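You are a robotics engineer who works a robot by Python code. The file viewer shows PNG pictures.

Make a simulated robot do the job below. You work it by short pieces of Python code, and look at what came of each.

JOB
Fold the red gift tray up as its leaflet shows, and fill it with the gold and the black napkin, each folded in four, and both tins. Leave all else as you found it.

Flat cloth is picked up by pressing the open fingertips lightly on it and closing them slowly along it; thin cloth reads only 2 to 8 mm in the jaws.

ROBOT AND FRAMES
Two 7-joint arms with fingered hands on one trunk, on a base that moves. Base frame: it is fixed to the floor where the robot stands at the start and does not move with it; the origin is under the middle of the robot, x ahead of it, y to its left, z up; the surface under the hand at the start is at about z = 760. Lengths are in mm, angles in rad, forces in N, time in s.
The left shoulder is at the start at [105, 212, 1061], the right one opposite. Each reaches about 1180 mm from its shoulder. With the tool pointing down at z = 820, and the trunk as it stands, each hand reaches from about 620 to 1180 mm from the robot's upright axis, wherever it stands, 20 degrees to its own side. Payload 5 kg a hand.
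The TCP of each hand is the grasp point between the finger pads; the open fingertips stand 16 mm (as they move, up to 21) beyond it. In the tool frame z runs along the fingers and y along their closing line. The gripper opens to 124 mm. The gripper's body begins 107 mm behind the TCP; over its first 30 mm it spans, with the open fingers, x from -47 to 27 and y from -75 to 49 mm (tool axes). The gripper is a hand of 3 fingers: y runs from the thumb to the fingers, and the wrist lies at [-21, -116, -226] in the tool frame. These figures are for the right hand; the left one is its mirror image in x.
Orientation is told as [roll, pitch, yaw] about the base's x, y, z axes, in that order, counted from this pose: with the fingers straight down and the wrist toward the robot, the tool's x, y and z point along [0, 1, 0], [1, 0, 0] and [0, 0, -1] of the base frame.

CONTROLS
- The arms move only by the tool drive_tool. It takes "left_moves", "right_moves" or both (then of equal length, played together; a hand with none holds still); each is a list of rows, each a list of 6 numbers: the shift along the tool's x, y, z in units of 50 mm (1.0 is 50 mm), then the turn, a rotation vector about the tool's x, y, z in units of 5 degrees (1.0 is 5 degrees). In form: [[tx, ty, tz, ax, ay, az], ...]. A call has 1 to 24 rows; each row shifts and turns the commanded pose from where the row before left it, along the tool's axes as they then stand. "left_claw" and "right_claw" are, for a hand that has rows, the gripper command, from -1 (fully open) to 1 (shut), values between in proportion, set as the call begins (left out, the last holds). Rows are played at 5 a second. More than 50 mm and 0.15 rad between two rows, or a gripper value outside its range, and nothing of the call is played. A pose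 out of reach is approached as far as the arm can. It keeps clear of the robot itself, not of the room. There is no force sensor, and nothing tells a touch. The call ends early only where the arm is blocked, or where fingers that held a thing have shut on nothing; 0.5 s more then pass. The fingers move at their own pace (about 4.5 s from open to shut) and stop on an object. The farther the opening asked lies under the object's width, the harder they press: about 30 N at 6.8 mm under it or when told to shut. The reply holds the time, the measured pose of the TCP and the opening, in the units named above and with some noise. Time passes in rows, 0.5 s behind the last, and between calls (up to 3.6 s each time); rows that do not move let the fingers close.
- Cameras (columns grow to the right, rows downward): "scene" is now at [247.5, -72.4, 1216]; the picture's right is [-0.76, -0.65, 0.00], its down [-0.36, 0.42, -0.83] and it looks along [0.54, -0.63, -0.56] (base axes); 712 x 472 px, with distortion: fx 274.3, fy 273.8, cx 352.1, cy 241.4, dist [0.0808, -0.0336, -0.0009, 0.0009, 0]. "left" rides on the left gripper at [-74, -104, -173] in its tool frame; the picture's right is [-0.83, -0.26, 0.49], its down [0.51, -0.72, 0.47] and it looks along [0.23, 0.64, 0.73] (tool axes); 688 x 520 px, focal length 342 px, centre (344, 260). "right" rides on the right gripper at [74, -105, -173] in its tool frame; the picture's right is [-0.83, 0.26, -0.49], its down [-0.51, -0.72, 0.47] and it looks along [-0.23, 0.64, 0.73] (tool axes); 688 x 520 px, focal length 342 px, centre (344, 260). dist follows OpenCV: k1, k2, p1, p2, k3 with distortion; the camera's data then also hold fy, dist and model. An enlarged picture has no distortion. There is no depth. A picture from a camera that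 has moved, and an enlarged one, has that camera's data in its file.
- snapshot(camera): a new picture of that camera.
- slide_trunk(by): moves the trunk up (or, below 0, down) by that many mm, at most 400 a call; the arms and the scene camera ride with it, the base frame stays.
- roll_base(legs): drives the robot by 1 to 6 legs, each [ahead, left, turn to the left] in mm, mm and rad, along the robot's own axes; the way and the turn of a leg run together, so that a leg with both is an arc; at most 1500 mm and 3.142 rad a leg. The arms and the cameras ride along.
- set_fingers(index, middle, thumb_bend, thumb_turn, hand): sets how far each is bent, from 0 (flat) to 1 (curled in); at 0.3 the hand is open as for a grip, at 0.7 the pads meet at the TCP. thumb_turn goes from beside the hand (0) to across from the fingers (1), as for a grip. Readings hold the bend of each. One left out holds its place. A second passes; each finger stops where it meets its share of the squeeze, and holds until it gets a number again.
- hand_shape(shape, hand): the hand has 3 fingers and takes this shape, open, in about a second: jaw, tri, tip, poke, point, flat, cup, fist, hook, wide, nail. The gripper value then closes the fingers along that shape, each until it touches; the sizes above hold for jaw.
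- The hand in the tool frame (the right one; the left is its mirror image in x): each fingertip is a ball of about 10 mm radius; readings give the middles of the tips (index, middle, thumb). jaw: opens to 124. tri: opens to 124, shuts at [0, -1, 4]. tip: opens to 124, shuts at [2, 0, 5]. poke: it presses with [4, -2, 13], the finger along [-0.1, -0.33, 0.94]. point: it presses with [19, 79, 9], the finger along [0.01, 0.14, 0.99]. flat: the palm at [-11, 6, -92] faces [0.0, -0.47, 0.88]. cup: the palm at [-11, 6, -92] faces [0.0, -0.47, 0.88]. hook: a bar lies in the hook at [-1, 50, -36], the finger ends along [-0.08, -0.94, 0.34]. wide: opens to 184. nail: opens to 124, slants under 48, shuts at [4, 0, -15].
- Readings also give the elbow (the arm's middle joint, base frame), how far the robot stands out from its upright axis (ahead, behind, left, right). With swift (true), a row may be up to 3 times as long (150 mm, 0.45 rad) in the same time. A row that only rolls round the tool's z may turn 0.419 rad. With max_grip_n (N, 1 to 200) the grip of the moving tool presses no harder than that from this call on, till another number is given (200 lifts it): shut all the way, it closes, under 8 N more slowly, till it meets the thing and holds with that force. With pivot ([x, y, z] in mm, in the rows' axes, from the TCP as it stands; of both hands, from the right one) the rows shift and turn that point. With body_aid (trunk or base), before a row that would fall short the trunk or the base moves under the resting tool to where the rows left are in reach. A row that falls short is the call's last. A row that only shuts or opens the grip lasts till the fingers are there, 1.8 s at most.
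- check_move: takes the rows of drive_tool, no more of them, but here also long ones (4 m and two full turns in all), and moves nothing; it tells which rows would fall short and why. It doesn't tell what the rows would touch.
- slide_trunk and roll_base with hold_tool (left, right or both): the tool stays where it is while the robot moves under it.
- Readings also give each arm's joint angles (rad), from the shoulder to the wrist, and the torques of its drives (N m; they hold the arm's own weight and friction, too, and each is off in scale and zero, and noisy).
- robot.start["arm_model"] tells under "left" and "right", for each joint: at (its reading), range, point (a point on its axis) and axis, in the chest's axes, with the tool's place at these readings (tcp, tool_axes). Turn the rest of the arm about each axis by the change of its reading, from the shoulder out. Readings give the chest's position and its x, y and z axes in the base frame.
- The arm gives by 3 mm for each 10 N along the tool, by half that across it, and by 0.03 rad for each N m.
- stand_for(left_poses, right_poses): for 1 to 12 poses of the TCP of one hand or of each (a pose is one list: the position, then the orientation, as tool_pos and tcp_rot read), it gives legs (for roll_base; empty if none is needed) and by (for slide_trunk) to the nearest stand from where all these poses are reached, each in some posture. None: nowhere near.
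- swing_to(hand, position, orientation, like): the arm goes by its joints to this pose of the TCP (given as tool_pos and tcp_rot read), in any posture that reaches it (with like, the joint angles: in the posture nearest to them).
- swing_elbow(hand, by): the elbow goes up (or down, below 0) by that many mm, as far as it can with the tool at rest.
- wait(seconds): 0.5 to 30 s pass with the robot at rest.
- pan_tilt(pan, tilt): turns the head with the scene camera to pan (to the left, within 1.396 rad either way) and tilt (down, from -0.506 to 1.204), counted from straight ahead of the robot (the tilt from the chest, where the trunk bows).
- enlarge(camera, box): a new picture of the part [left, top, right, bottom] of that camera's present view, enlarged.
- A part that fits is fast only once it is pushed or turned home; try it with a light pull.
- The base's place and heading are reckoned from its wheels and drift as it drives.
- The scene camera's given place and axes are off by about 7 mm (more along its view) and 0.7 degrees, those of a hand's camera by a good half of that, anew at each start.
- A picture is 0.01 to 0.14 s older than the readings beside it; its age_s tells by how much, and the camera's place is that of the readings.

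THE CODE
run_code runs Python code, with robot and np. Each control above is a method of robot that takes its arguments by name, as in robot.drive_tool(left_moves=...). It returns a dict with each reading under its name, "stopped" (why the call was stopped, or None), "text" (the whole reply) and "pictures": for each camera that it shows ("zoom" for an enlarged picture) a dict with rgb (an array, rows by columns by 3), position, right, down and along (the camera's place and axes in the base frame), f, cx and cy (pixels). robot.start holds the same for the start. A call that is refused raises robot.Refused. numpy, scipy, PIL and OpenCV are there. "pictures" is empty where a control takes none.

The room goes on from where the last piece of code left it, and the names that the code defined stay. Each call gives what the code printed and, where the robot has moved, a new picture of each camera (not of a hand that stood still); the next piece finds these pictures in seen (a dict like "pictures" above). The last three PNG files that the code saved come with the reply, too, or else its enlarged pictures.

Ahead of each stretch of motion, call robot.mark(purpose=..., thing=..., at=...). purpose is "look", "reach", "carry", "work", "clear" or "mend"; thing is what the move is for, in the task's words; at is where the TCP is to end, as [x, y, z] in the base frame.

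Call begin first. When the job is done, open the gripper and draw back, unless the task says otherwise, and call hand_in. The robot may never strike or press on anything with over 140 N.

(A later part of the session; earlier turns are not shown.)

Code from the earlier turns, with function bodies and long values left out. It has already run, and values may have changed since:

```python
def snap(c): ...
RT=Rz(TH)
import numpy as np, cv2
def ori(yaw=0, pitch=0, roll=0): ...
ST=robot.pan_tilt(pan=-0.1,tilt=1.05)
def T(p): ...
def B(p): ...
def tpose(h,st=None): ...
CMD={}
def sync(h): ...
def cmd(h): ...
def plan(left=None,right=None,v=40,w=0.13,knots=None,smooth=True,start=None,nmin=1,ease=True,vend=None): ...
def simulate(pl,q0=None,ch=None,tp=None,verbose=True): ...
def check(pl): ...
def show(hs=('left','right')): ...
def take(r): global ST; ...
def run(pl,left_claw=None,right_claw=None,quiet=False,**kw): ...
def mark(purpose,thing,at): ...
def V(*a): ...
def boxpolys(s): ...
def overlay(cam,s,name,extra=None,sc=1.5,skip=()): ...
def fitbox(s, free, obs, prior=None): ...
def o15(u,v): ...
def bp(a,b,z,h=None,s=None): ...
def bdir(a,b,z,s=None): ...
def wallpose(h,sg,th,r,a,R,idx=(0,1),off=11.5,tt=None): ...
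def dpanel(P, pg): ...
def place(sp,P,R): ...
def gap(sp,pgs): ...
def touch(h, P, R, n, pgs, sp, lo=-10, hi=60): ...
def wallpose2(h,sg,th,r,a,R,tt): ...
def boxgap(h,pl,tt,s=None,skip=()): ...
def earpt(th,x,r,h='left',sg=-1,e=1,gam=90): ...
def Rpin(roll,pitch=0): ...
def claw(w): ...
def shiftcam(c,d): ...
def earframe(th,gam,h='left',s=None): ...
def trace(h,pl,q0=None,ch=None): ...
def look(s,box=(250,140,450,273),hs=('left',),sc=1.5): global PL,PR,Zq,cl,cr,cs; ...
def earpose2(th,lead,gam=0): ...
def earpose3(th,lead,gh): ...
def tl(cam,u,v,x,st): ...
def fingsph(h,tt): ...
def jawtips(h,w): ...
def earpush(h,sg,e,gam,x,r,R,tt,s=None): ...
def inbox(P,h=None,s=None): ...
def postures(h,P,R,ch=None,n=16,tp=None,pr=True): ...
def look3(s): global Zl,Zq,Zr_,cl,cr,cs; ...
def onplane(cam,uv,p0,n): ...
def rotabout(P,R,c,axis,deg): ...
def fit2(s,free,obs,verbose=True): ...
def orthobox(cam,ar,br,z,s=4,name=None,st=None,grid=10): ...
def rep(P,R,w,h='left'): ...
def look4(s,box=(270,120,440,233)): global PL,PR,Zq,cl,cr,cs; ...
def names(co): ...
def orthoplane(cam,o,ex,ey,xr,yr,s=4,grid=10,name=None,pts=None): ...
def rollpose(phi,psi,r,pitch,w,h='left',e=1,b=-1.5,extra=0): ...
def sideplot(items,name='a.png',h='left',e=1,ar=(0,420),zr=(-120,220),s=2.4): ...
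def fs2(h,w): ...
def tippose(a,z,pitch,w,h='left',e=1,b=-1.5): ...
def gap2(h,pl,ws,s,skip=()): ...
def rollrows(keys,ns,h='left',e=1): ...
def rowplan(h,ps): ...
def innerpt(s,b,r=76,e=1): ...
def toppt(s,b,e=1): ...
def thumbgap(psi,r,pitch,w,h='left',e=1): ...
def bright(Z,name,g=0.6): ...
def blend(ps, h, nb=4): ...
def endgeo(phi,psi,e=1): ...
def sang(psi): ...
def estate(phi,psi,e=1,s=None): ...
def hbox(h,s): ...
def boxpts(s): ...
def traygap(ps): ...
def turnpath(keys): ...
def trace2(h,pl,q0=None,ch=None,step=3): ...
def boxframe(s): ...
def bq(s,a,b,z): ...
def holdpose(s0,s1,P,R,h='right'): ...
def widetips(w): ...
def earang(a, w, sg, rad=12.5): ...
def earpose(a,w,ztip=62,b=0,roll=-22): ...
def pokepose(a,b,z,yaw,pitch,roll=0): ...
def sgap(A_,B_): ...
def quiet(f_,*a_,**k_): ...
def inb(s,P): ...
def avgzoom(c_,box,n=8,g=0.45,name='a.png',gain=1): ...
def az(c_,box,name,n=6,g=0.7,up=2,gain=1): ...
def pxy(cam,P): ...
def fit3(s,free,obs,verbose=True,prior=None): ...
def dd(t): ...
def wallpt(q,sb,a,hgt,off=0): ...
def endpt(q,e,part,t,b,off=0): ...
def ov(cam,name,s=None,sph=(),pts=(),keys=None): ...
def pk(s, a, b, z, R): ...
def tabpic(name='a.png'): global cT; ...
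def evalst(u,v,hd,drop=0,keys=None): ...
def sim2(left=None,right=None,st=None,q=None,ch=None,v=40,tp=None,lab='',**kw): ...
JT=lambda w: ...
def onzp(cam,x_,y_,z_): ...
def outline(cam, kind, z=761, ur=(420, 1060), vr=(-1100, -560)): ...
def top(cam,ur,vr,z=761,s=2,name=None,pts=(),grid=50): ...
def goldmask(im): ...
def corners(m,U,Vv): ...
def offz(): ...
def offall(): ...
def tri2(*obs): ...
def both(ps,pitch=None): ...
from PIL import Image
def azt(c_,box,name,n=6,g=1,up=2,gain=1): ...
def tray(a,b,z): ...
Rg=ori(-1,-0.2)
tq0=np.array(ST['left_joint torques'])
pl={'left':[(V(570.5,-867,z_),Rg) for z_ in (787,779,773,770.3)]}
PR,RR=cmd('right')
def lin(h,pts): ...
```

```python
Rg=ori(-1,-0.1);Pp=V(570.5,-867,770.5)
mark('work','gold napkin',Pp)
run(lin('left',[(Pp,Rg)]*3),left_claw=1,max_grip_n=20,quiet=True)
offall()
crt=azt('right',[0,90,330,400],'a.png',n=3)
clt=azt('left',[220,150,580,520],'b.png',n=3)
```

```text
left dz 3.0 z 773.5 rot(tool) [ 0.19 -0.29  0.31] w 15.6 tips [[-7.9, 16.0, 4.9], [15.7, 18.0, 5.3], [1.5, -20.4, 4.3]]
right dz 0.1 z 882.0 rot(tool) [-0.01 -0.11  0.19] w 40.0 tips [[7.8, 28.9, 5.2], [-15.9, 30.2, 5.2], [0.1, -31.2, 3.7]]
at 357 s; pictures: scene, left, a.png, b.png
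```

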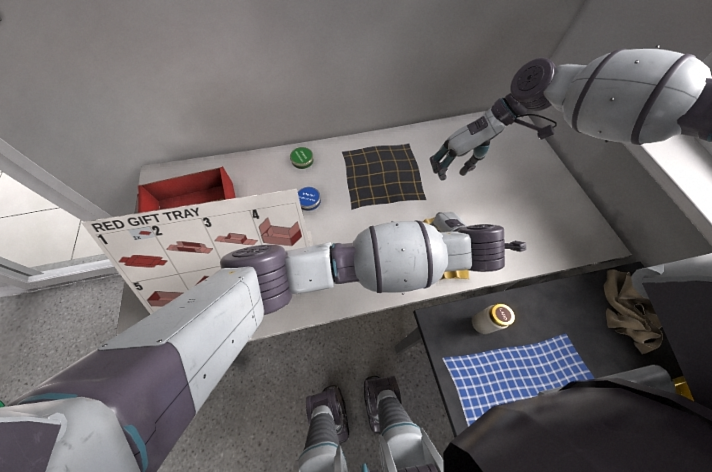

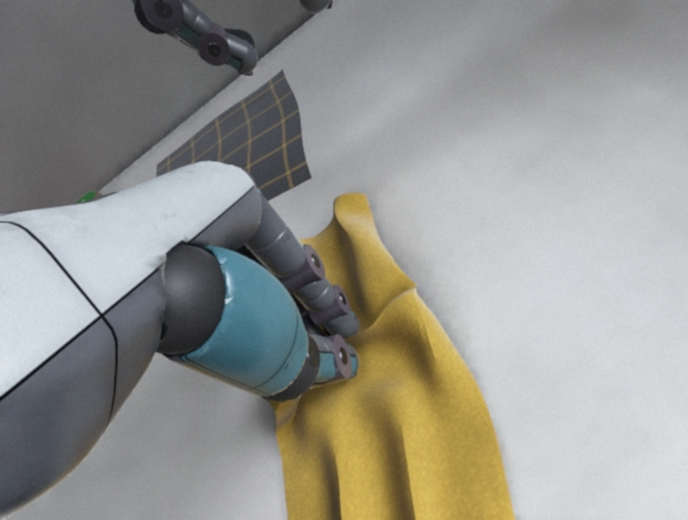

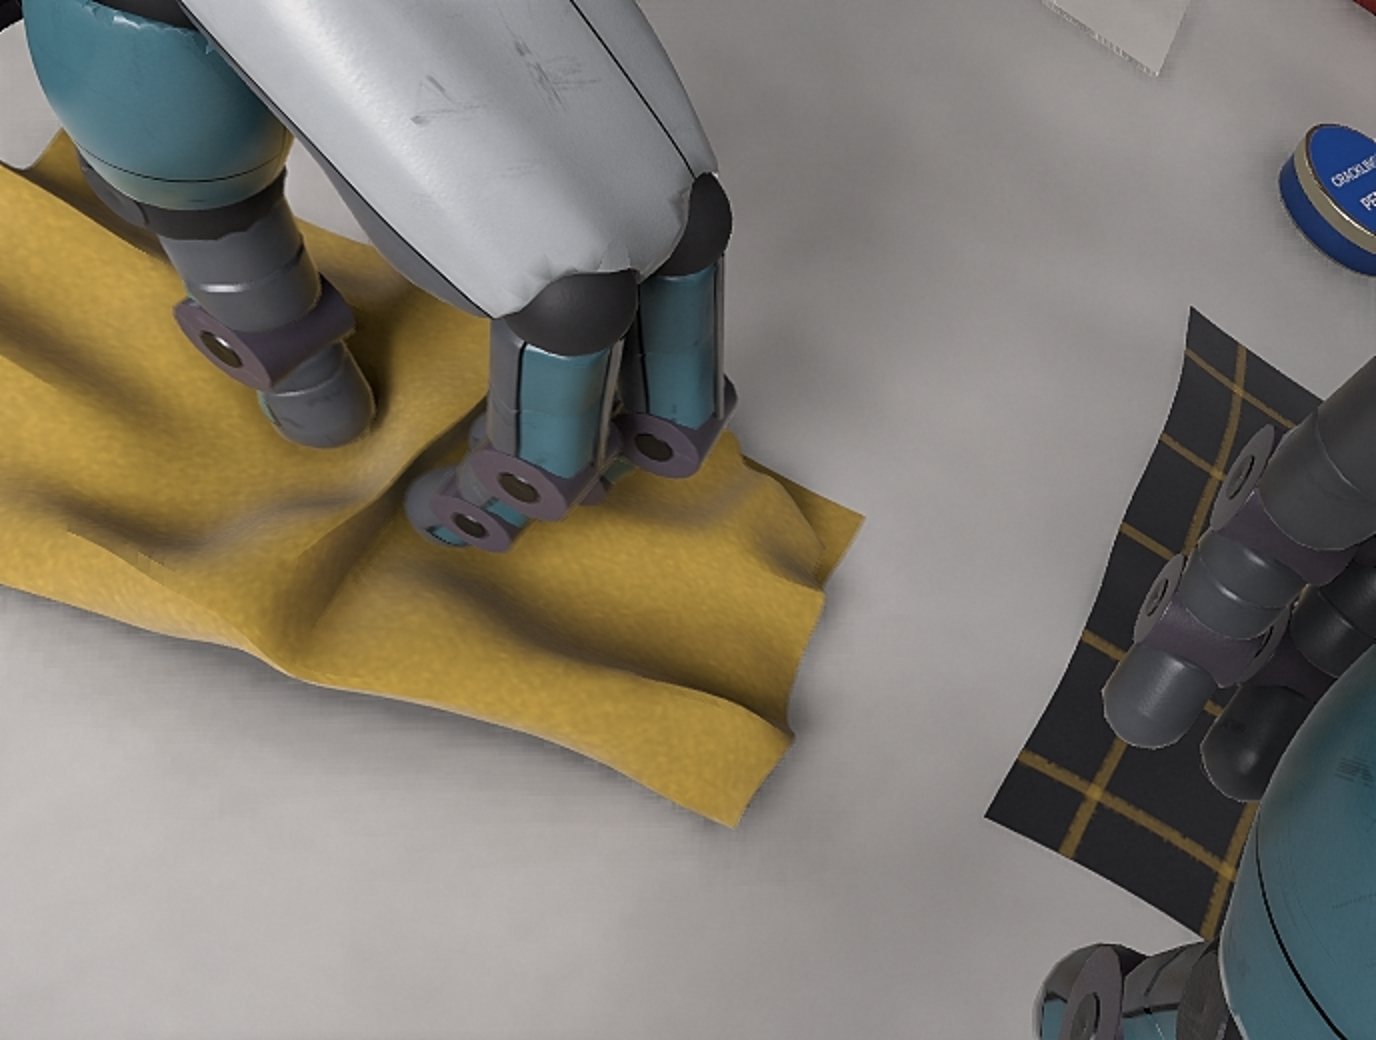

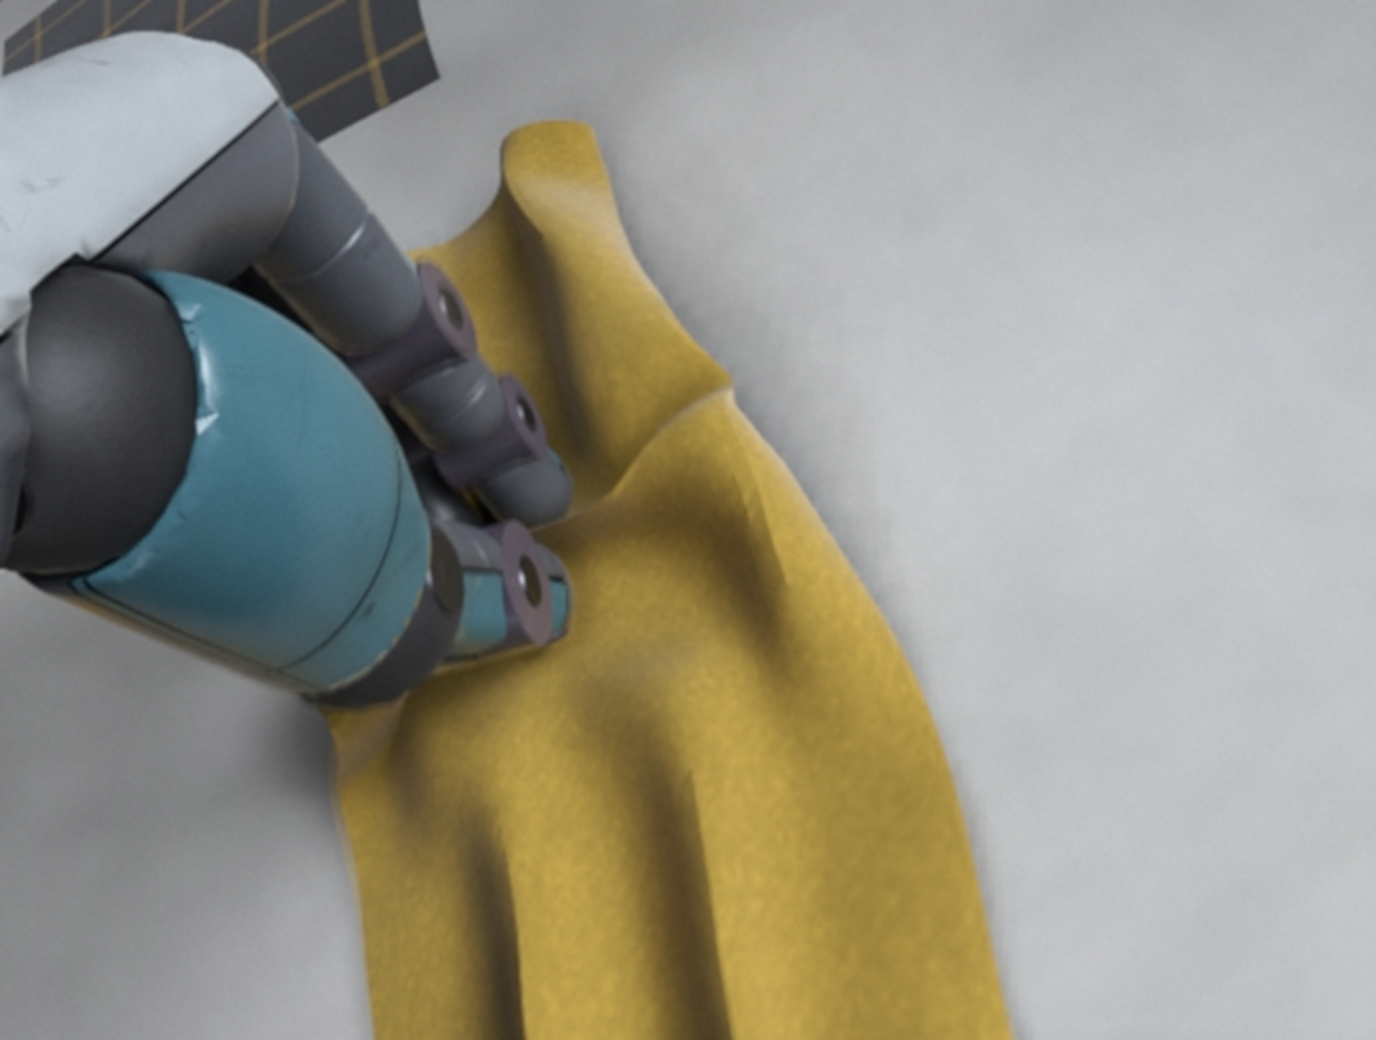

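```python
take(robot.drive_tool(left_moves=[[0]*6],left_claw=1,max_grip_n=20))
offall()
crt=azt('right',[0,90,330,400],'a.png',n=3)
clt=azt('left',[220,150,580,520],'b.png',n=3)
```

```text
left dz 3.3 z 773.8 rot(tool) [ 0.19 -0.29  0.31] w 0.0 tips [[-11.1, 4.1, 5.2], [15.6, 5.1, 5.0], [-0.4, -12.4, 5.1]]
right dz 0.2 z 882.1 rot(tool) [-0.01 -0.11  0.19] w 40.0 tips [[7.8, 28.9, 5.2], [-15.9, 30.2, 5.2], [0.1, -31.2, 3.7]]
at 358 s; pictures: scene, a.png, b.png
```

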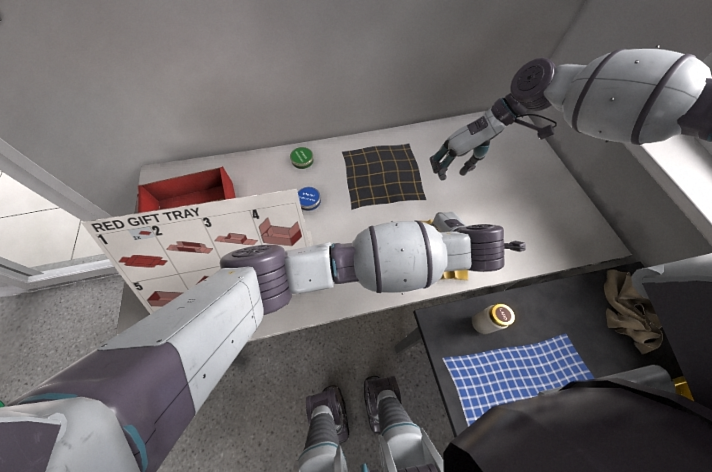

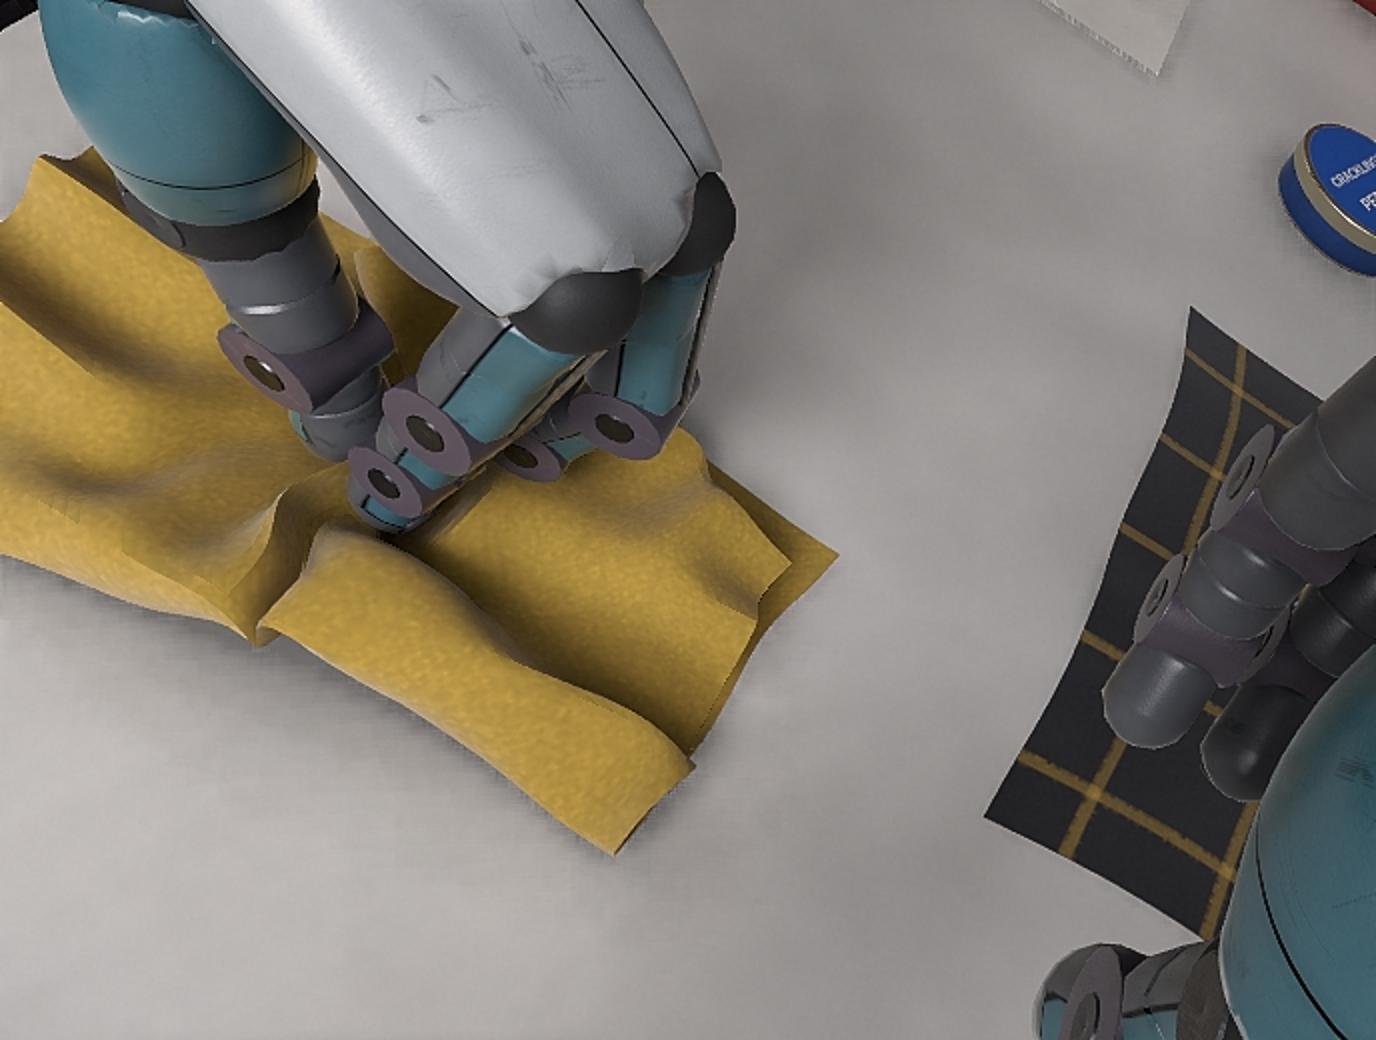

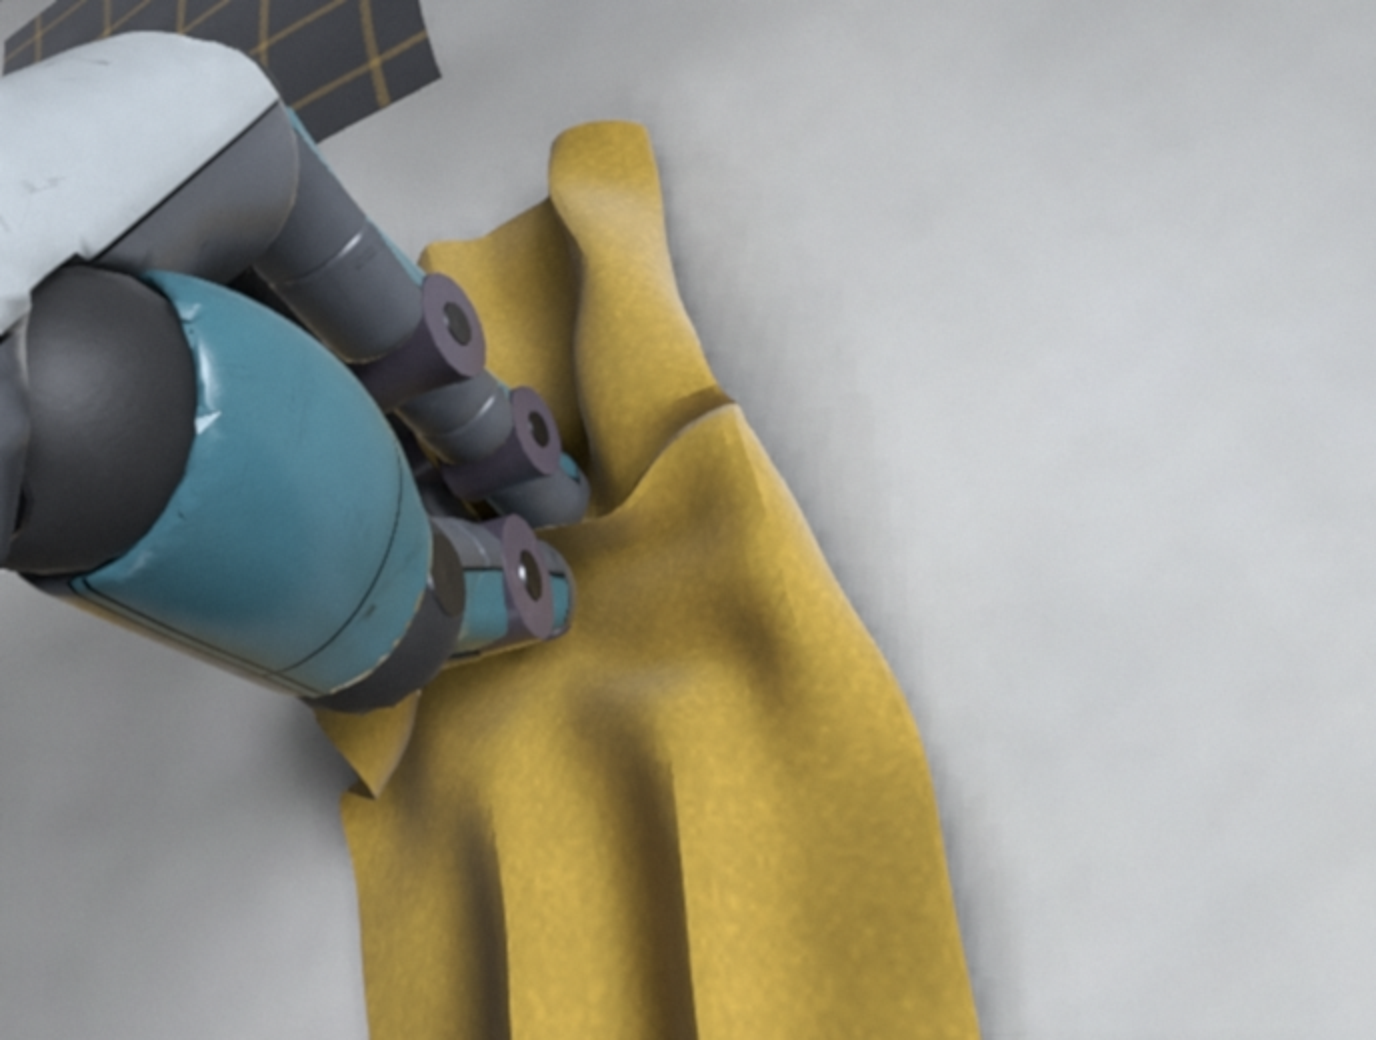

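```python
mark('work','gold napkin',V(570.5,-867,915))
run(lin('left',[(Pp+V(0,0,d),Rg) for d in (6,14,24,36,46)]),quiet=True)
offall()
crt=azt('right',[0,90,330,400],'a.png',n=3)
clt=azt('left',[220,150,580,520],'b.png',n=3)
cs=az('scene',[390,180,520,300],'c.png',n=4,g=0.8)
```

```text
left dz 0.2 z 816.7 rot(tool) [ 0.02 -0.29  0.31] w 0.0 tips [[-11.1, 4.1, 5.2], [15.4, 4.8, 3.6], [-0.4, -12.4, 5.1]]
right dz 0.4 z 882.3 rot(tool) [-0.01 -0.11  0.19] w 40.0 tips [[7.8, 28.9, 5.2], [-15.9, 30.2, 5.2], [0.1, -31.2, 3.7]]
at 360 s; pictures: scene, left, a.png, b.png, c.png
```

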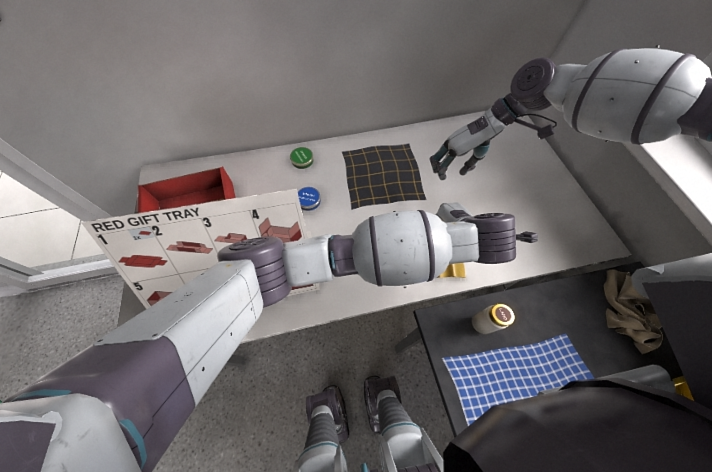

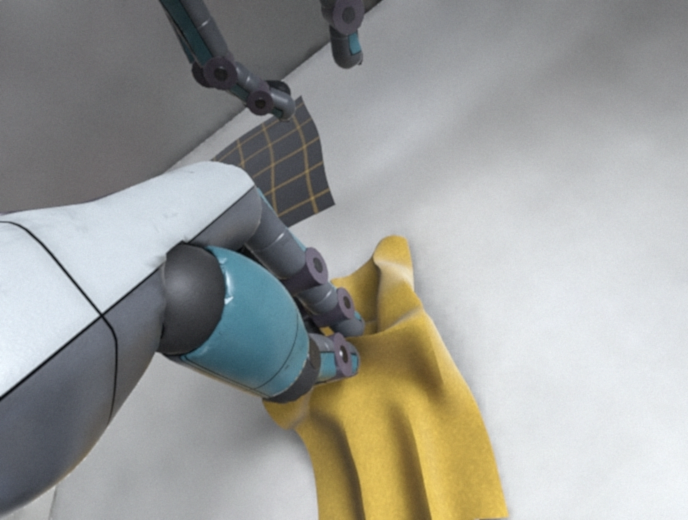

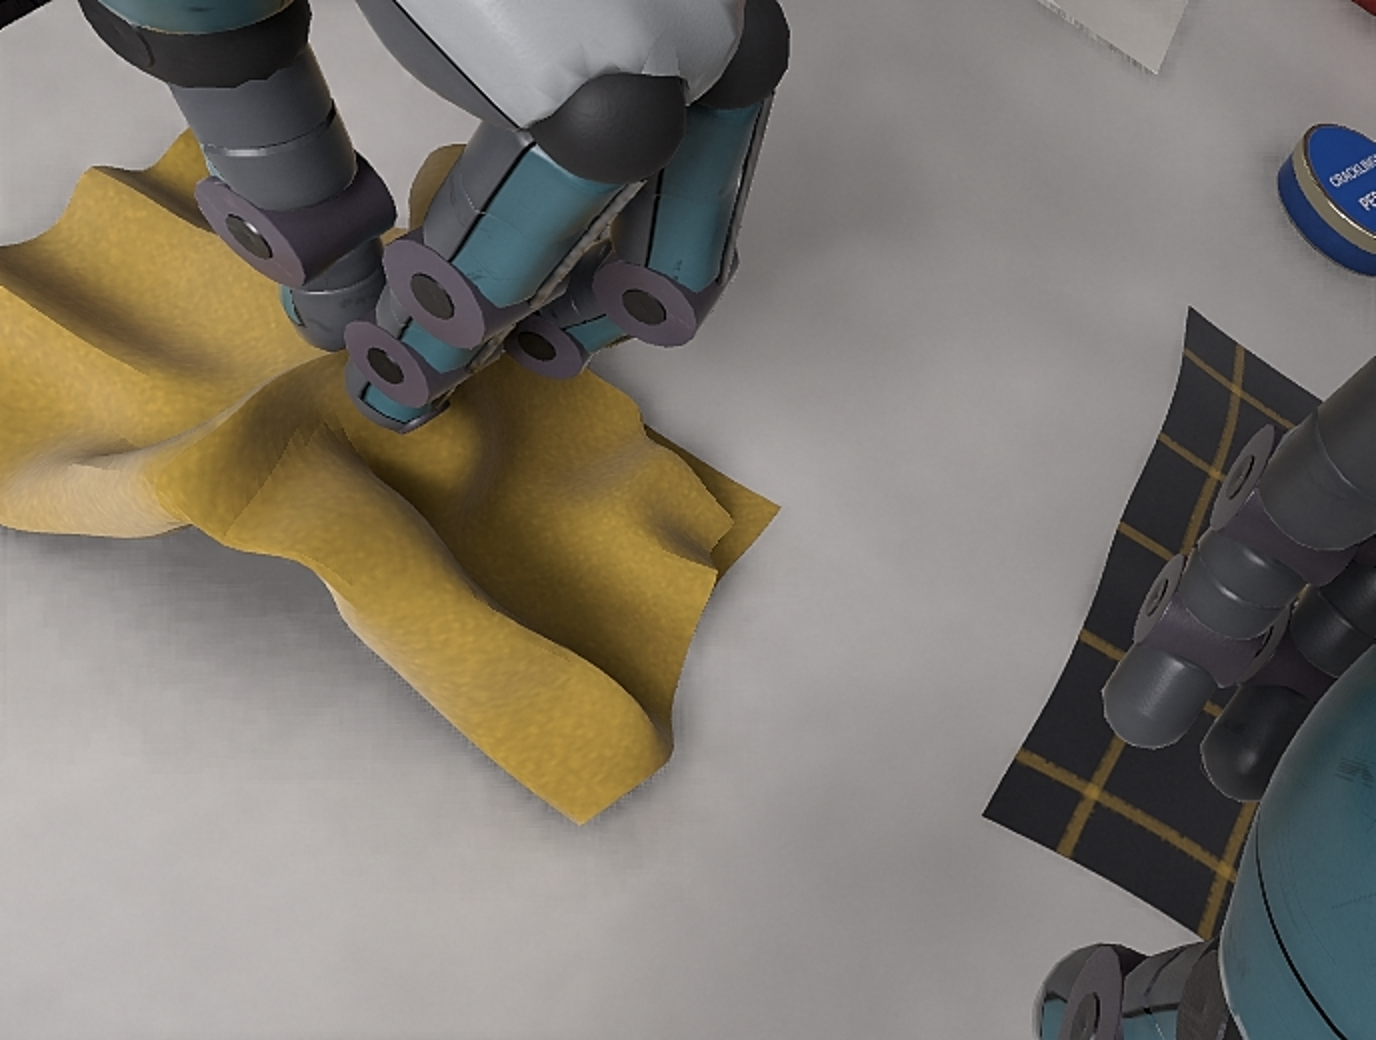

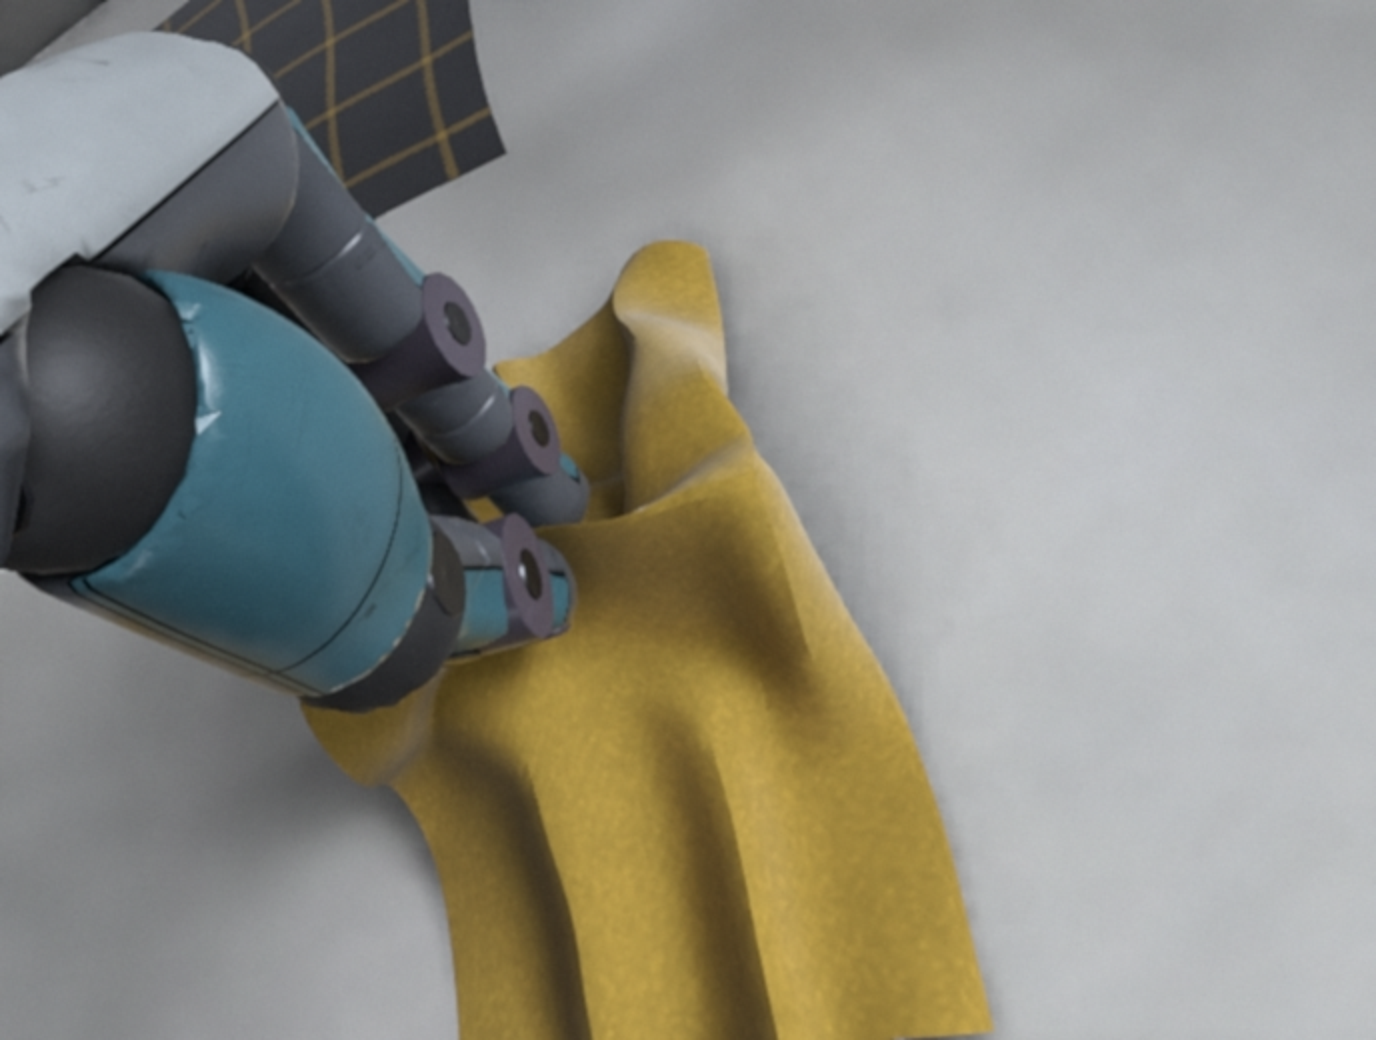

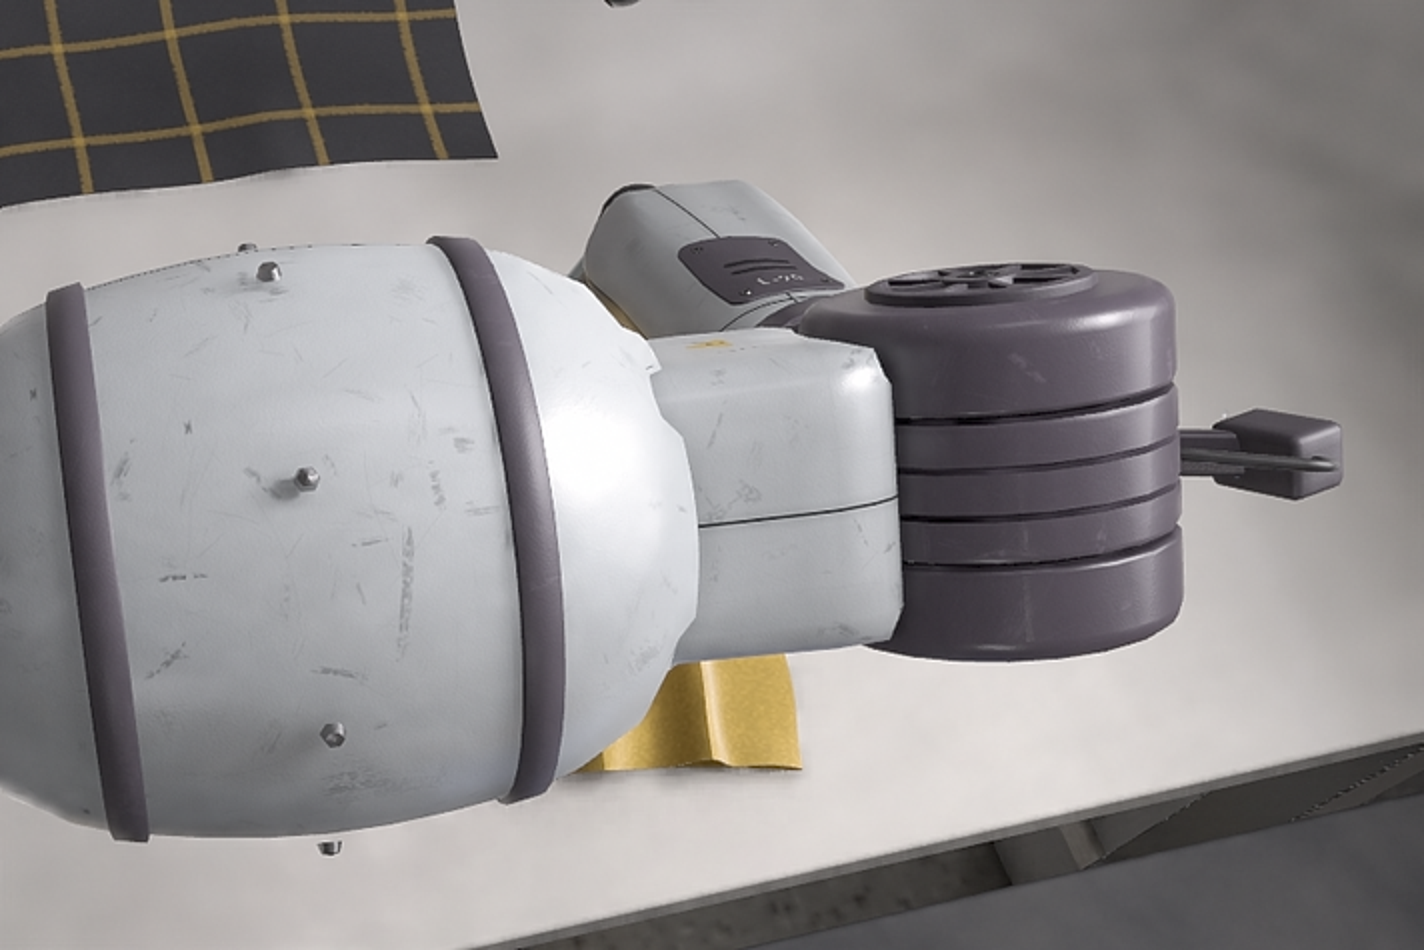

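```python
run(lin('left',[(Pp+V(0,0,d),Rg) for d in (58,74,92,110,126,136)]),quiet=True)
offall()
crt=azt('right',[0,40,300,370],'a.png',n=3)
clt=azt('left',[220,200,540,520],'b.png',n=3)
```

```text
left dz 0.2 z 906.7 rot(tool) [-0.1   0.06  0.2 ] w 0.0 tips [[-11.1, 4.1, 5.2], [15.4, 4.8, 3.6], [-0.4, -12.4, 5.1]]
right dz 0.2 z 882.1 rot(tool) [-0.01 -0.11  0.19] w 40.0 tips [[7.8, 28.9, 5.2], [-15.9, 30.2, 5.2], [0.1, -31.2, 3.7]]
at 362 s; pictures: scene, left, a.png, b.png
```

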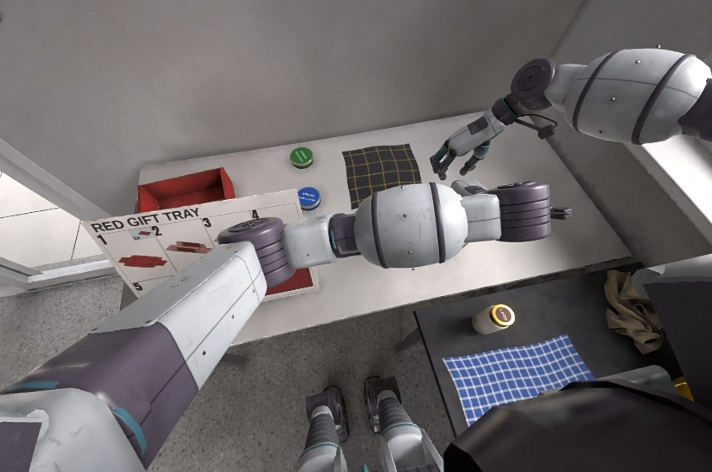

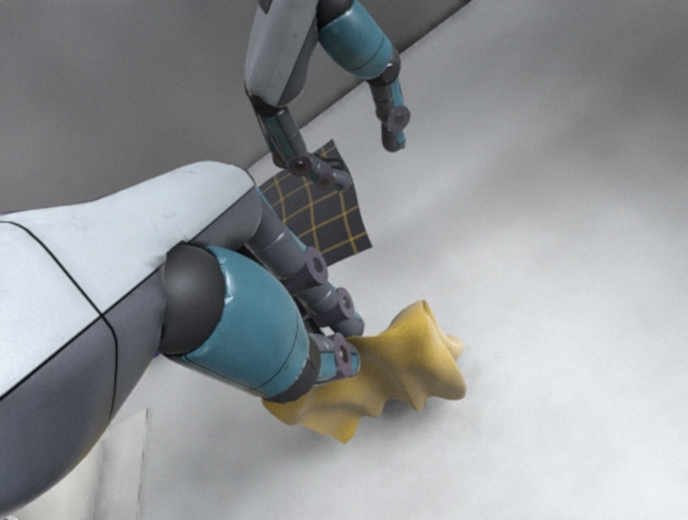

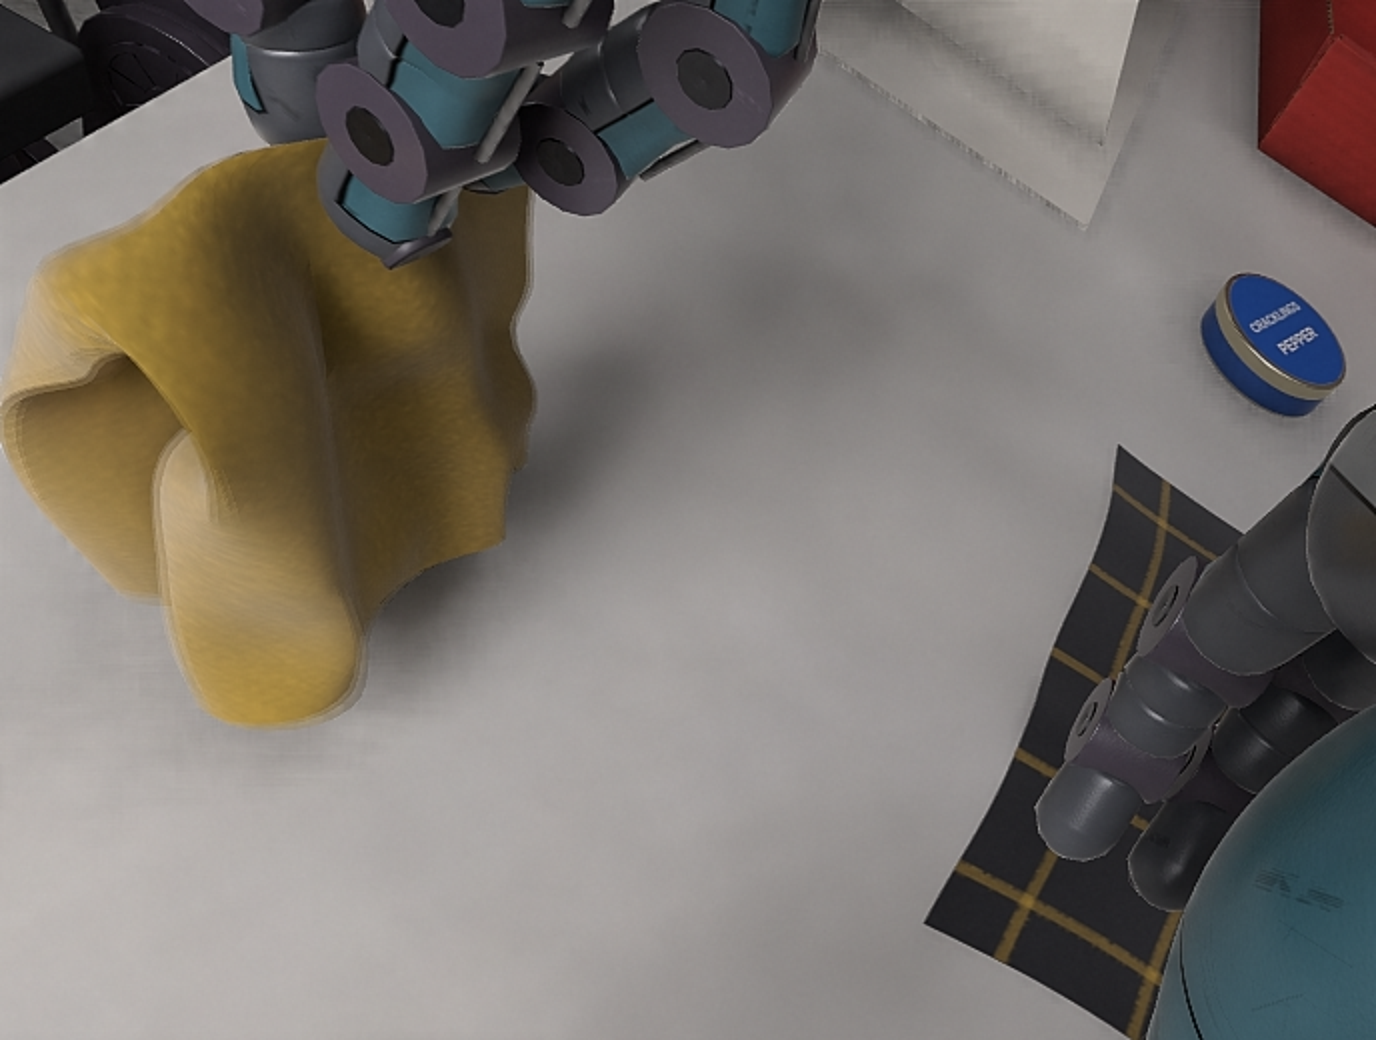

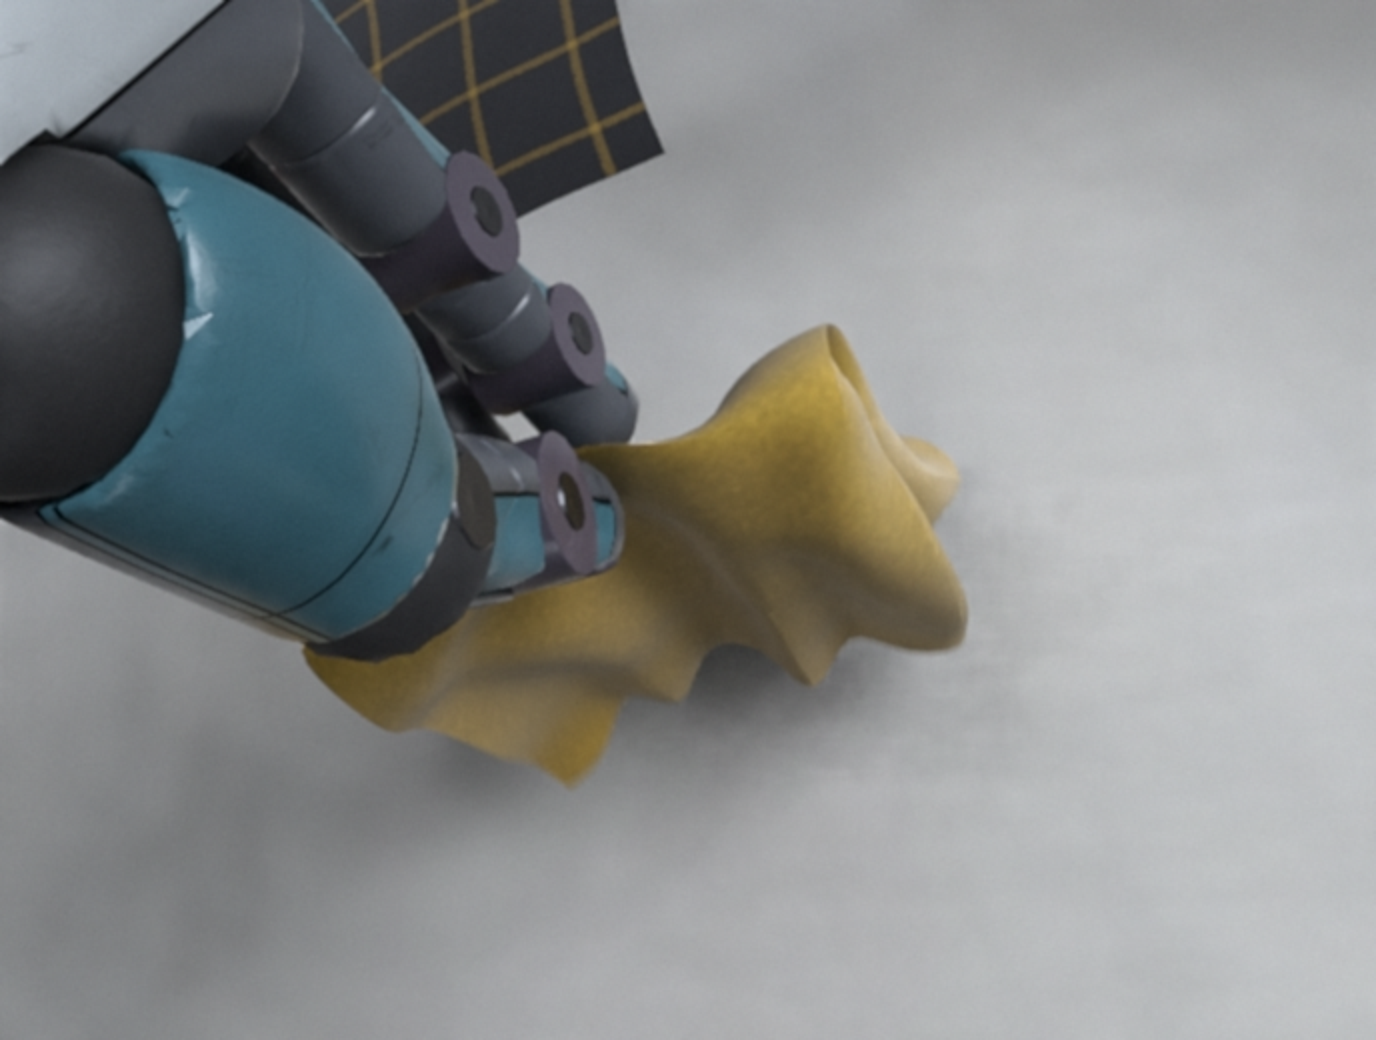

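```python
print(ST['left_joint angles'],T(np.array(ST['left_elbow'])))
P_,R_=cmd('left')
oo=postures('left',P_,R_,n=31,tp=jawtips('left',0),pr=False)
for ang,q,E,c in oo: print(round(ang),q.round(2),E.round(),{k:round(v) for k,v in c.items()})
```

```text
[0.983, -0.115, -1.517, 1.782, 0.159, -1.899, 1.562] [ 521.86823332 -416.05855043 1039.9       ]
60 [ 1.86 -0.36 -2.16  1.78  0.99 -1.35  2.36] [ 616. -525. 1395.] {'leaf': 247, 'table': 130, 'wall': 414}
75 [ 1.68 -0.27 -2.04  1.78  0.85 -1.52  2.23] [ 632. -483. 1320.] {'leaf': 201, 'table': 130, 'wall': 398}
85 [ 1.56 -0.21 -1.95  1.78  0.75 -1.62  2.13] [ 631. -460. 1266.] {'leaf': 167, 'table': 130, 'wall': 399}
95 [ 1.44 -0.17 -1.86  1.78  0.64 -1.71  2.03] [ 621. -441. 1212.] {'leaf': 119, 'table': 130, 'wall': 409}
105 [ 1.31 -0.14 -1.76  1.78  0.51 -1.78  1.91] [ 603. -426. 1159.] {'leaf': 75, 'table': 130, 'wall': 427}
115 [ 1.18 -0.12 -1.67  1.78  0.38 -1.84  1.78] [ 576. -418. 1108.] {'leaf': 49, 'table': 130, 'wall': 454}
125 [ 1.05 -0.11 -1.56  1.78  0.23 -1.89  1.64] [ 541. -415. 1061.] {'leaf': 54, 'table': 130, 'wall': 476}
135 [ 0.91 -0.12 -1.46  1.78  0.08 -1.91  1.49] [ 500. -417. 1020.] {'leaf': 70, 'table': 130, 'wall': 476}
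145 [ 0.78 -0.14 -1.37  1.78 -0.07 -1.91  1.34] [ 454. -426.  985.] {'leaf': 94, 'table': 130, 'wall': 476}
at 362 s; pictures: none, as the robot has not moved
```

```python
mark('carry','gold napkin',tray(-60,0,985))
rr=take(robot.swing_elbow(hand='left',by=335))
print(rr['stopped']);show(('left',))
cl_=snap('left');Image.fromarray(cl_['rgb']).save('l.png')
```

```text
None
left tcp [ 571.  -867.2  906.4] off cmd [ 0.5 -0.2 -0.1] [-0.1  0.  -0. ] w 0.0 jaw bend [0.7, 0.71, 0.7, 1.0]
   tips [[574.8, -878.4, 901.2], [576.0, -851.9, 902.8], [558.5, -867.4, 901.3]] tool [[-11.1, 4.1, 5.2], [15.4, 4.8, 3.6], [-0.4, -12.4, 5.1]]
   q [1.8, -0.33, -2.12, 1.78, 0.95, -1.4, 2.33] tq [34.5, -1.1, 19.5, 2.7, -1.3, -0.6, 0.1] elbow [ 623. -510. 1372.] {'leaf': 232, 'table': 130, 'wall': 407}
t 364.8 between arms 100 stopped None
at 365 s; pictures: scene, l.png
```

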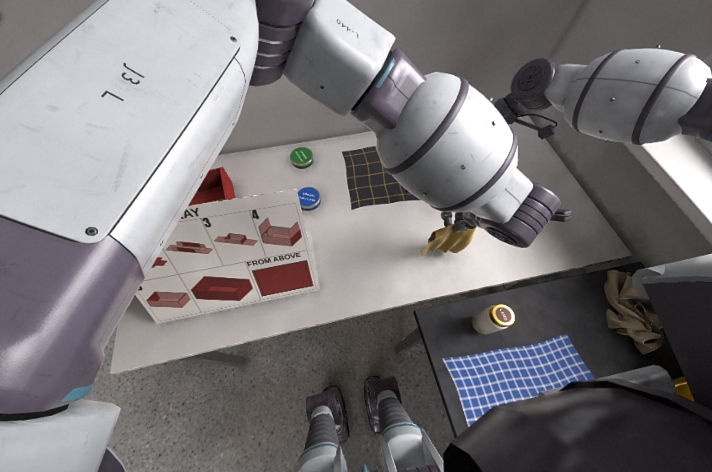

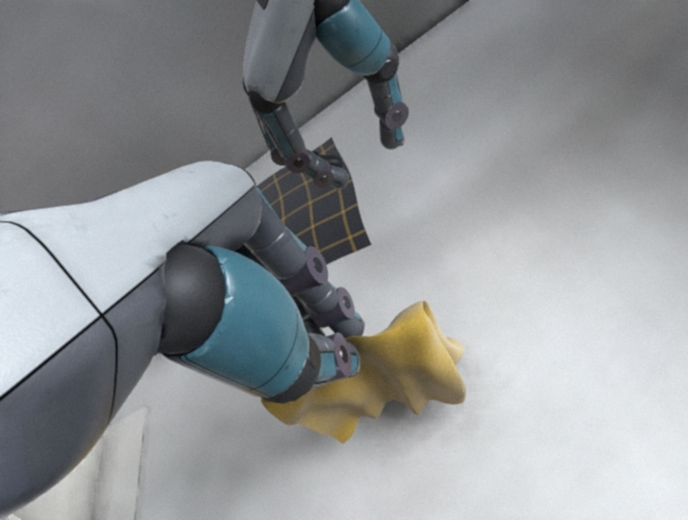

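```python
cs=az('scene',[405,200,495,275],'c.png',n=4,g=0.8)
crt=azt('right',[0,40,300,370],'a.png',n=2)
clt=azt('left',[220,200,540,520],'b.png',n=2)
yw=96.4
pl=plan(left=[(V(680,-780,965),ori(yw*0.22,0)),(V(820,-570,1000),ori(yw*0.6,0)),(V(868,-360,1000),ori(yw*0.9,0)),(tray(-40,0,985),ori(yw,0))],v=42)
simulate(pl,tp=JT(0));print(check(pl))
```

```text
sim left 20 rows {'leaf': 131, 'table': 131, 'wall': 118, 'err': 0, 'dq': 1} q [ 1.94  0.67 -2.19  1.6   1.38 -1.62  2.63] elbow [ 578.  -53. 1418.]
between arms 79
check: every row is in reach
left fingertips at the last pose, as now bent (base frame): [[761.0, -485.0, 980.0], [736.0, -478.0, 981.0], [746.0, -499.0, 980.0]]
{'stopped': None, 'text': 'every row is in reach\nleft fingertips at the last pose, as now bent (base frame): [[761.0, -485.0, 980.0], [736.0, -478.0, 981.0], [746.0, -499.0, 980.0]]', 'every row is in reach': '', 'left fingertips at the last pose, as now bent (base frame)': [[761.0, -485.0, 980.0], [736.0, -478.0, 981.0], [746.0, -499.0, 980.0]], 'pictures': {}}
at 366 s; pictures: scene, c.png, a.png, b.png
```

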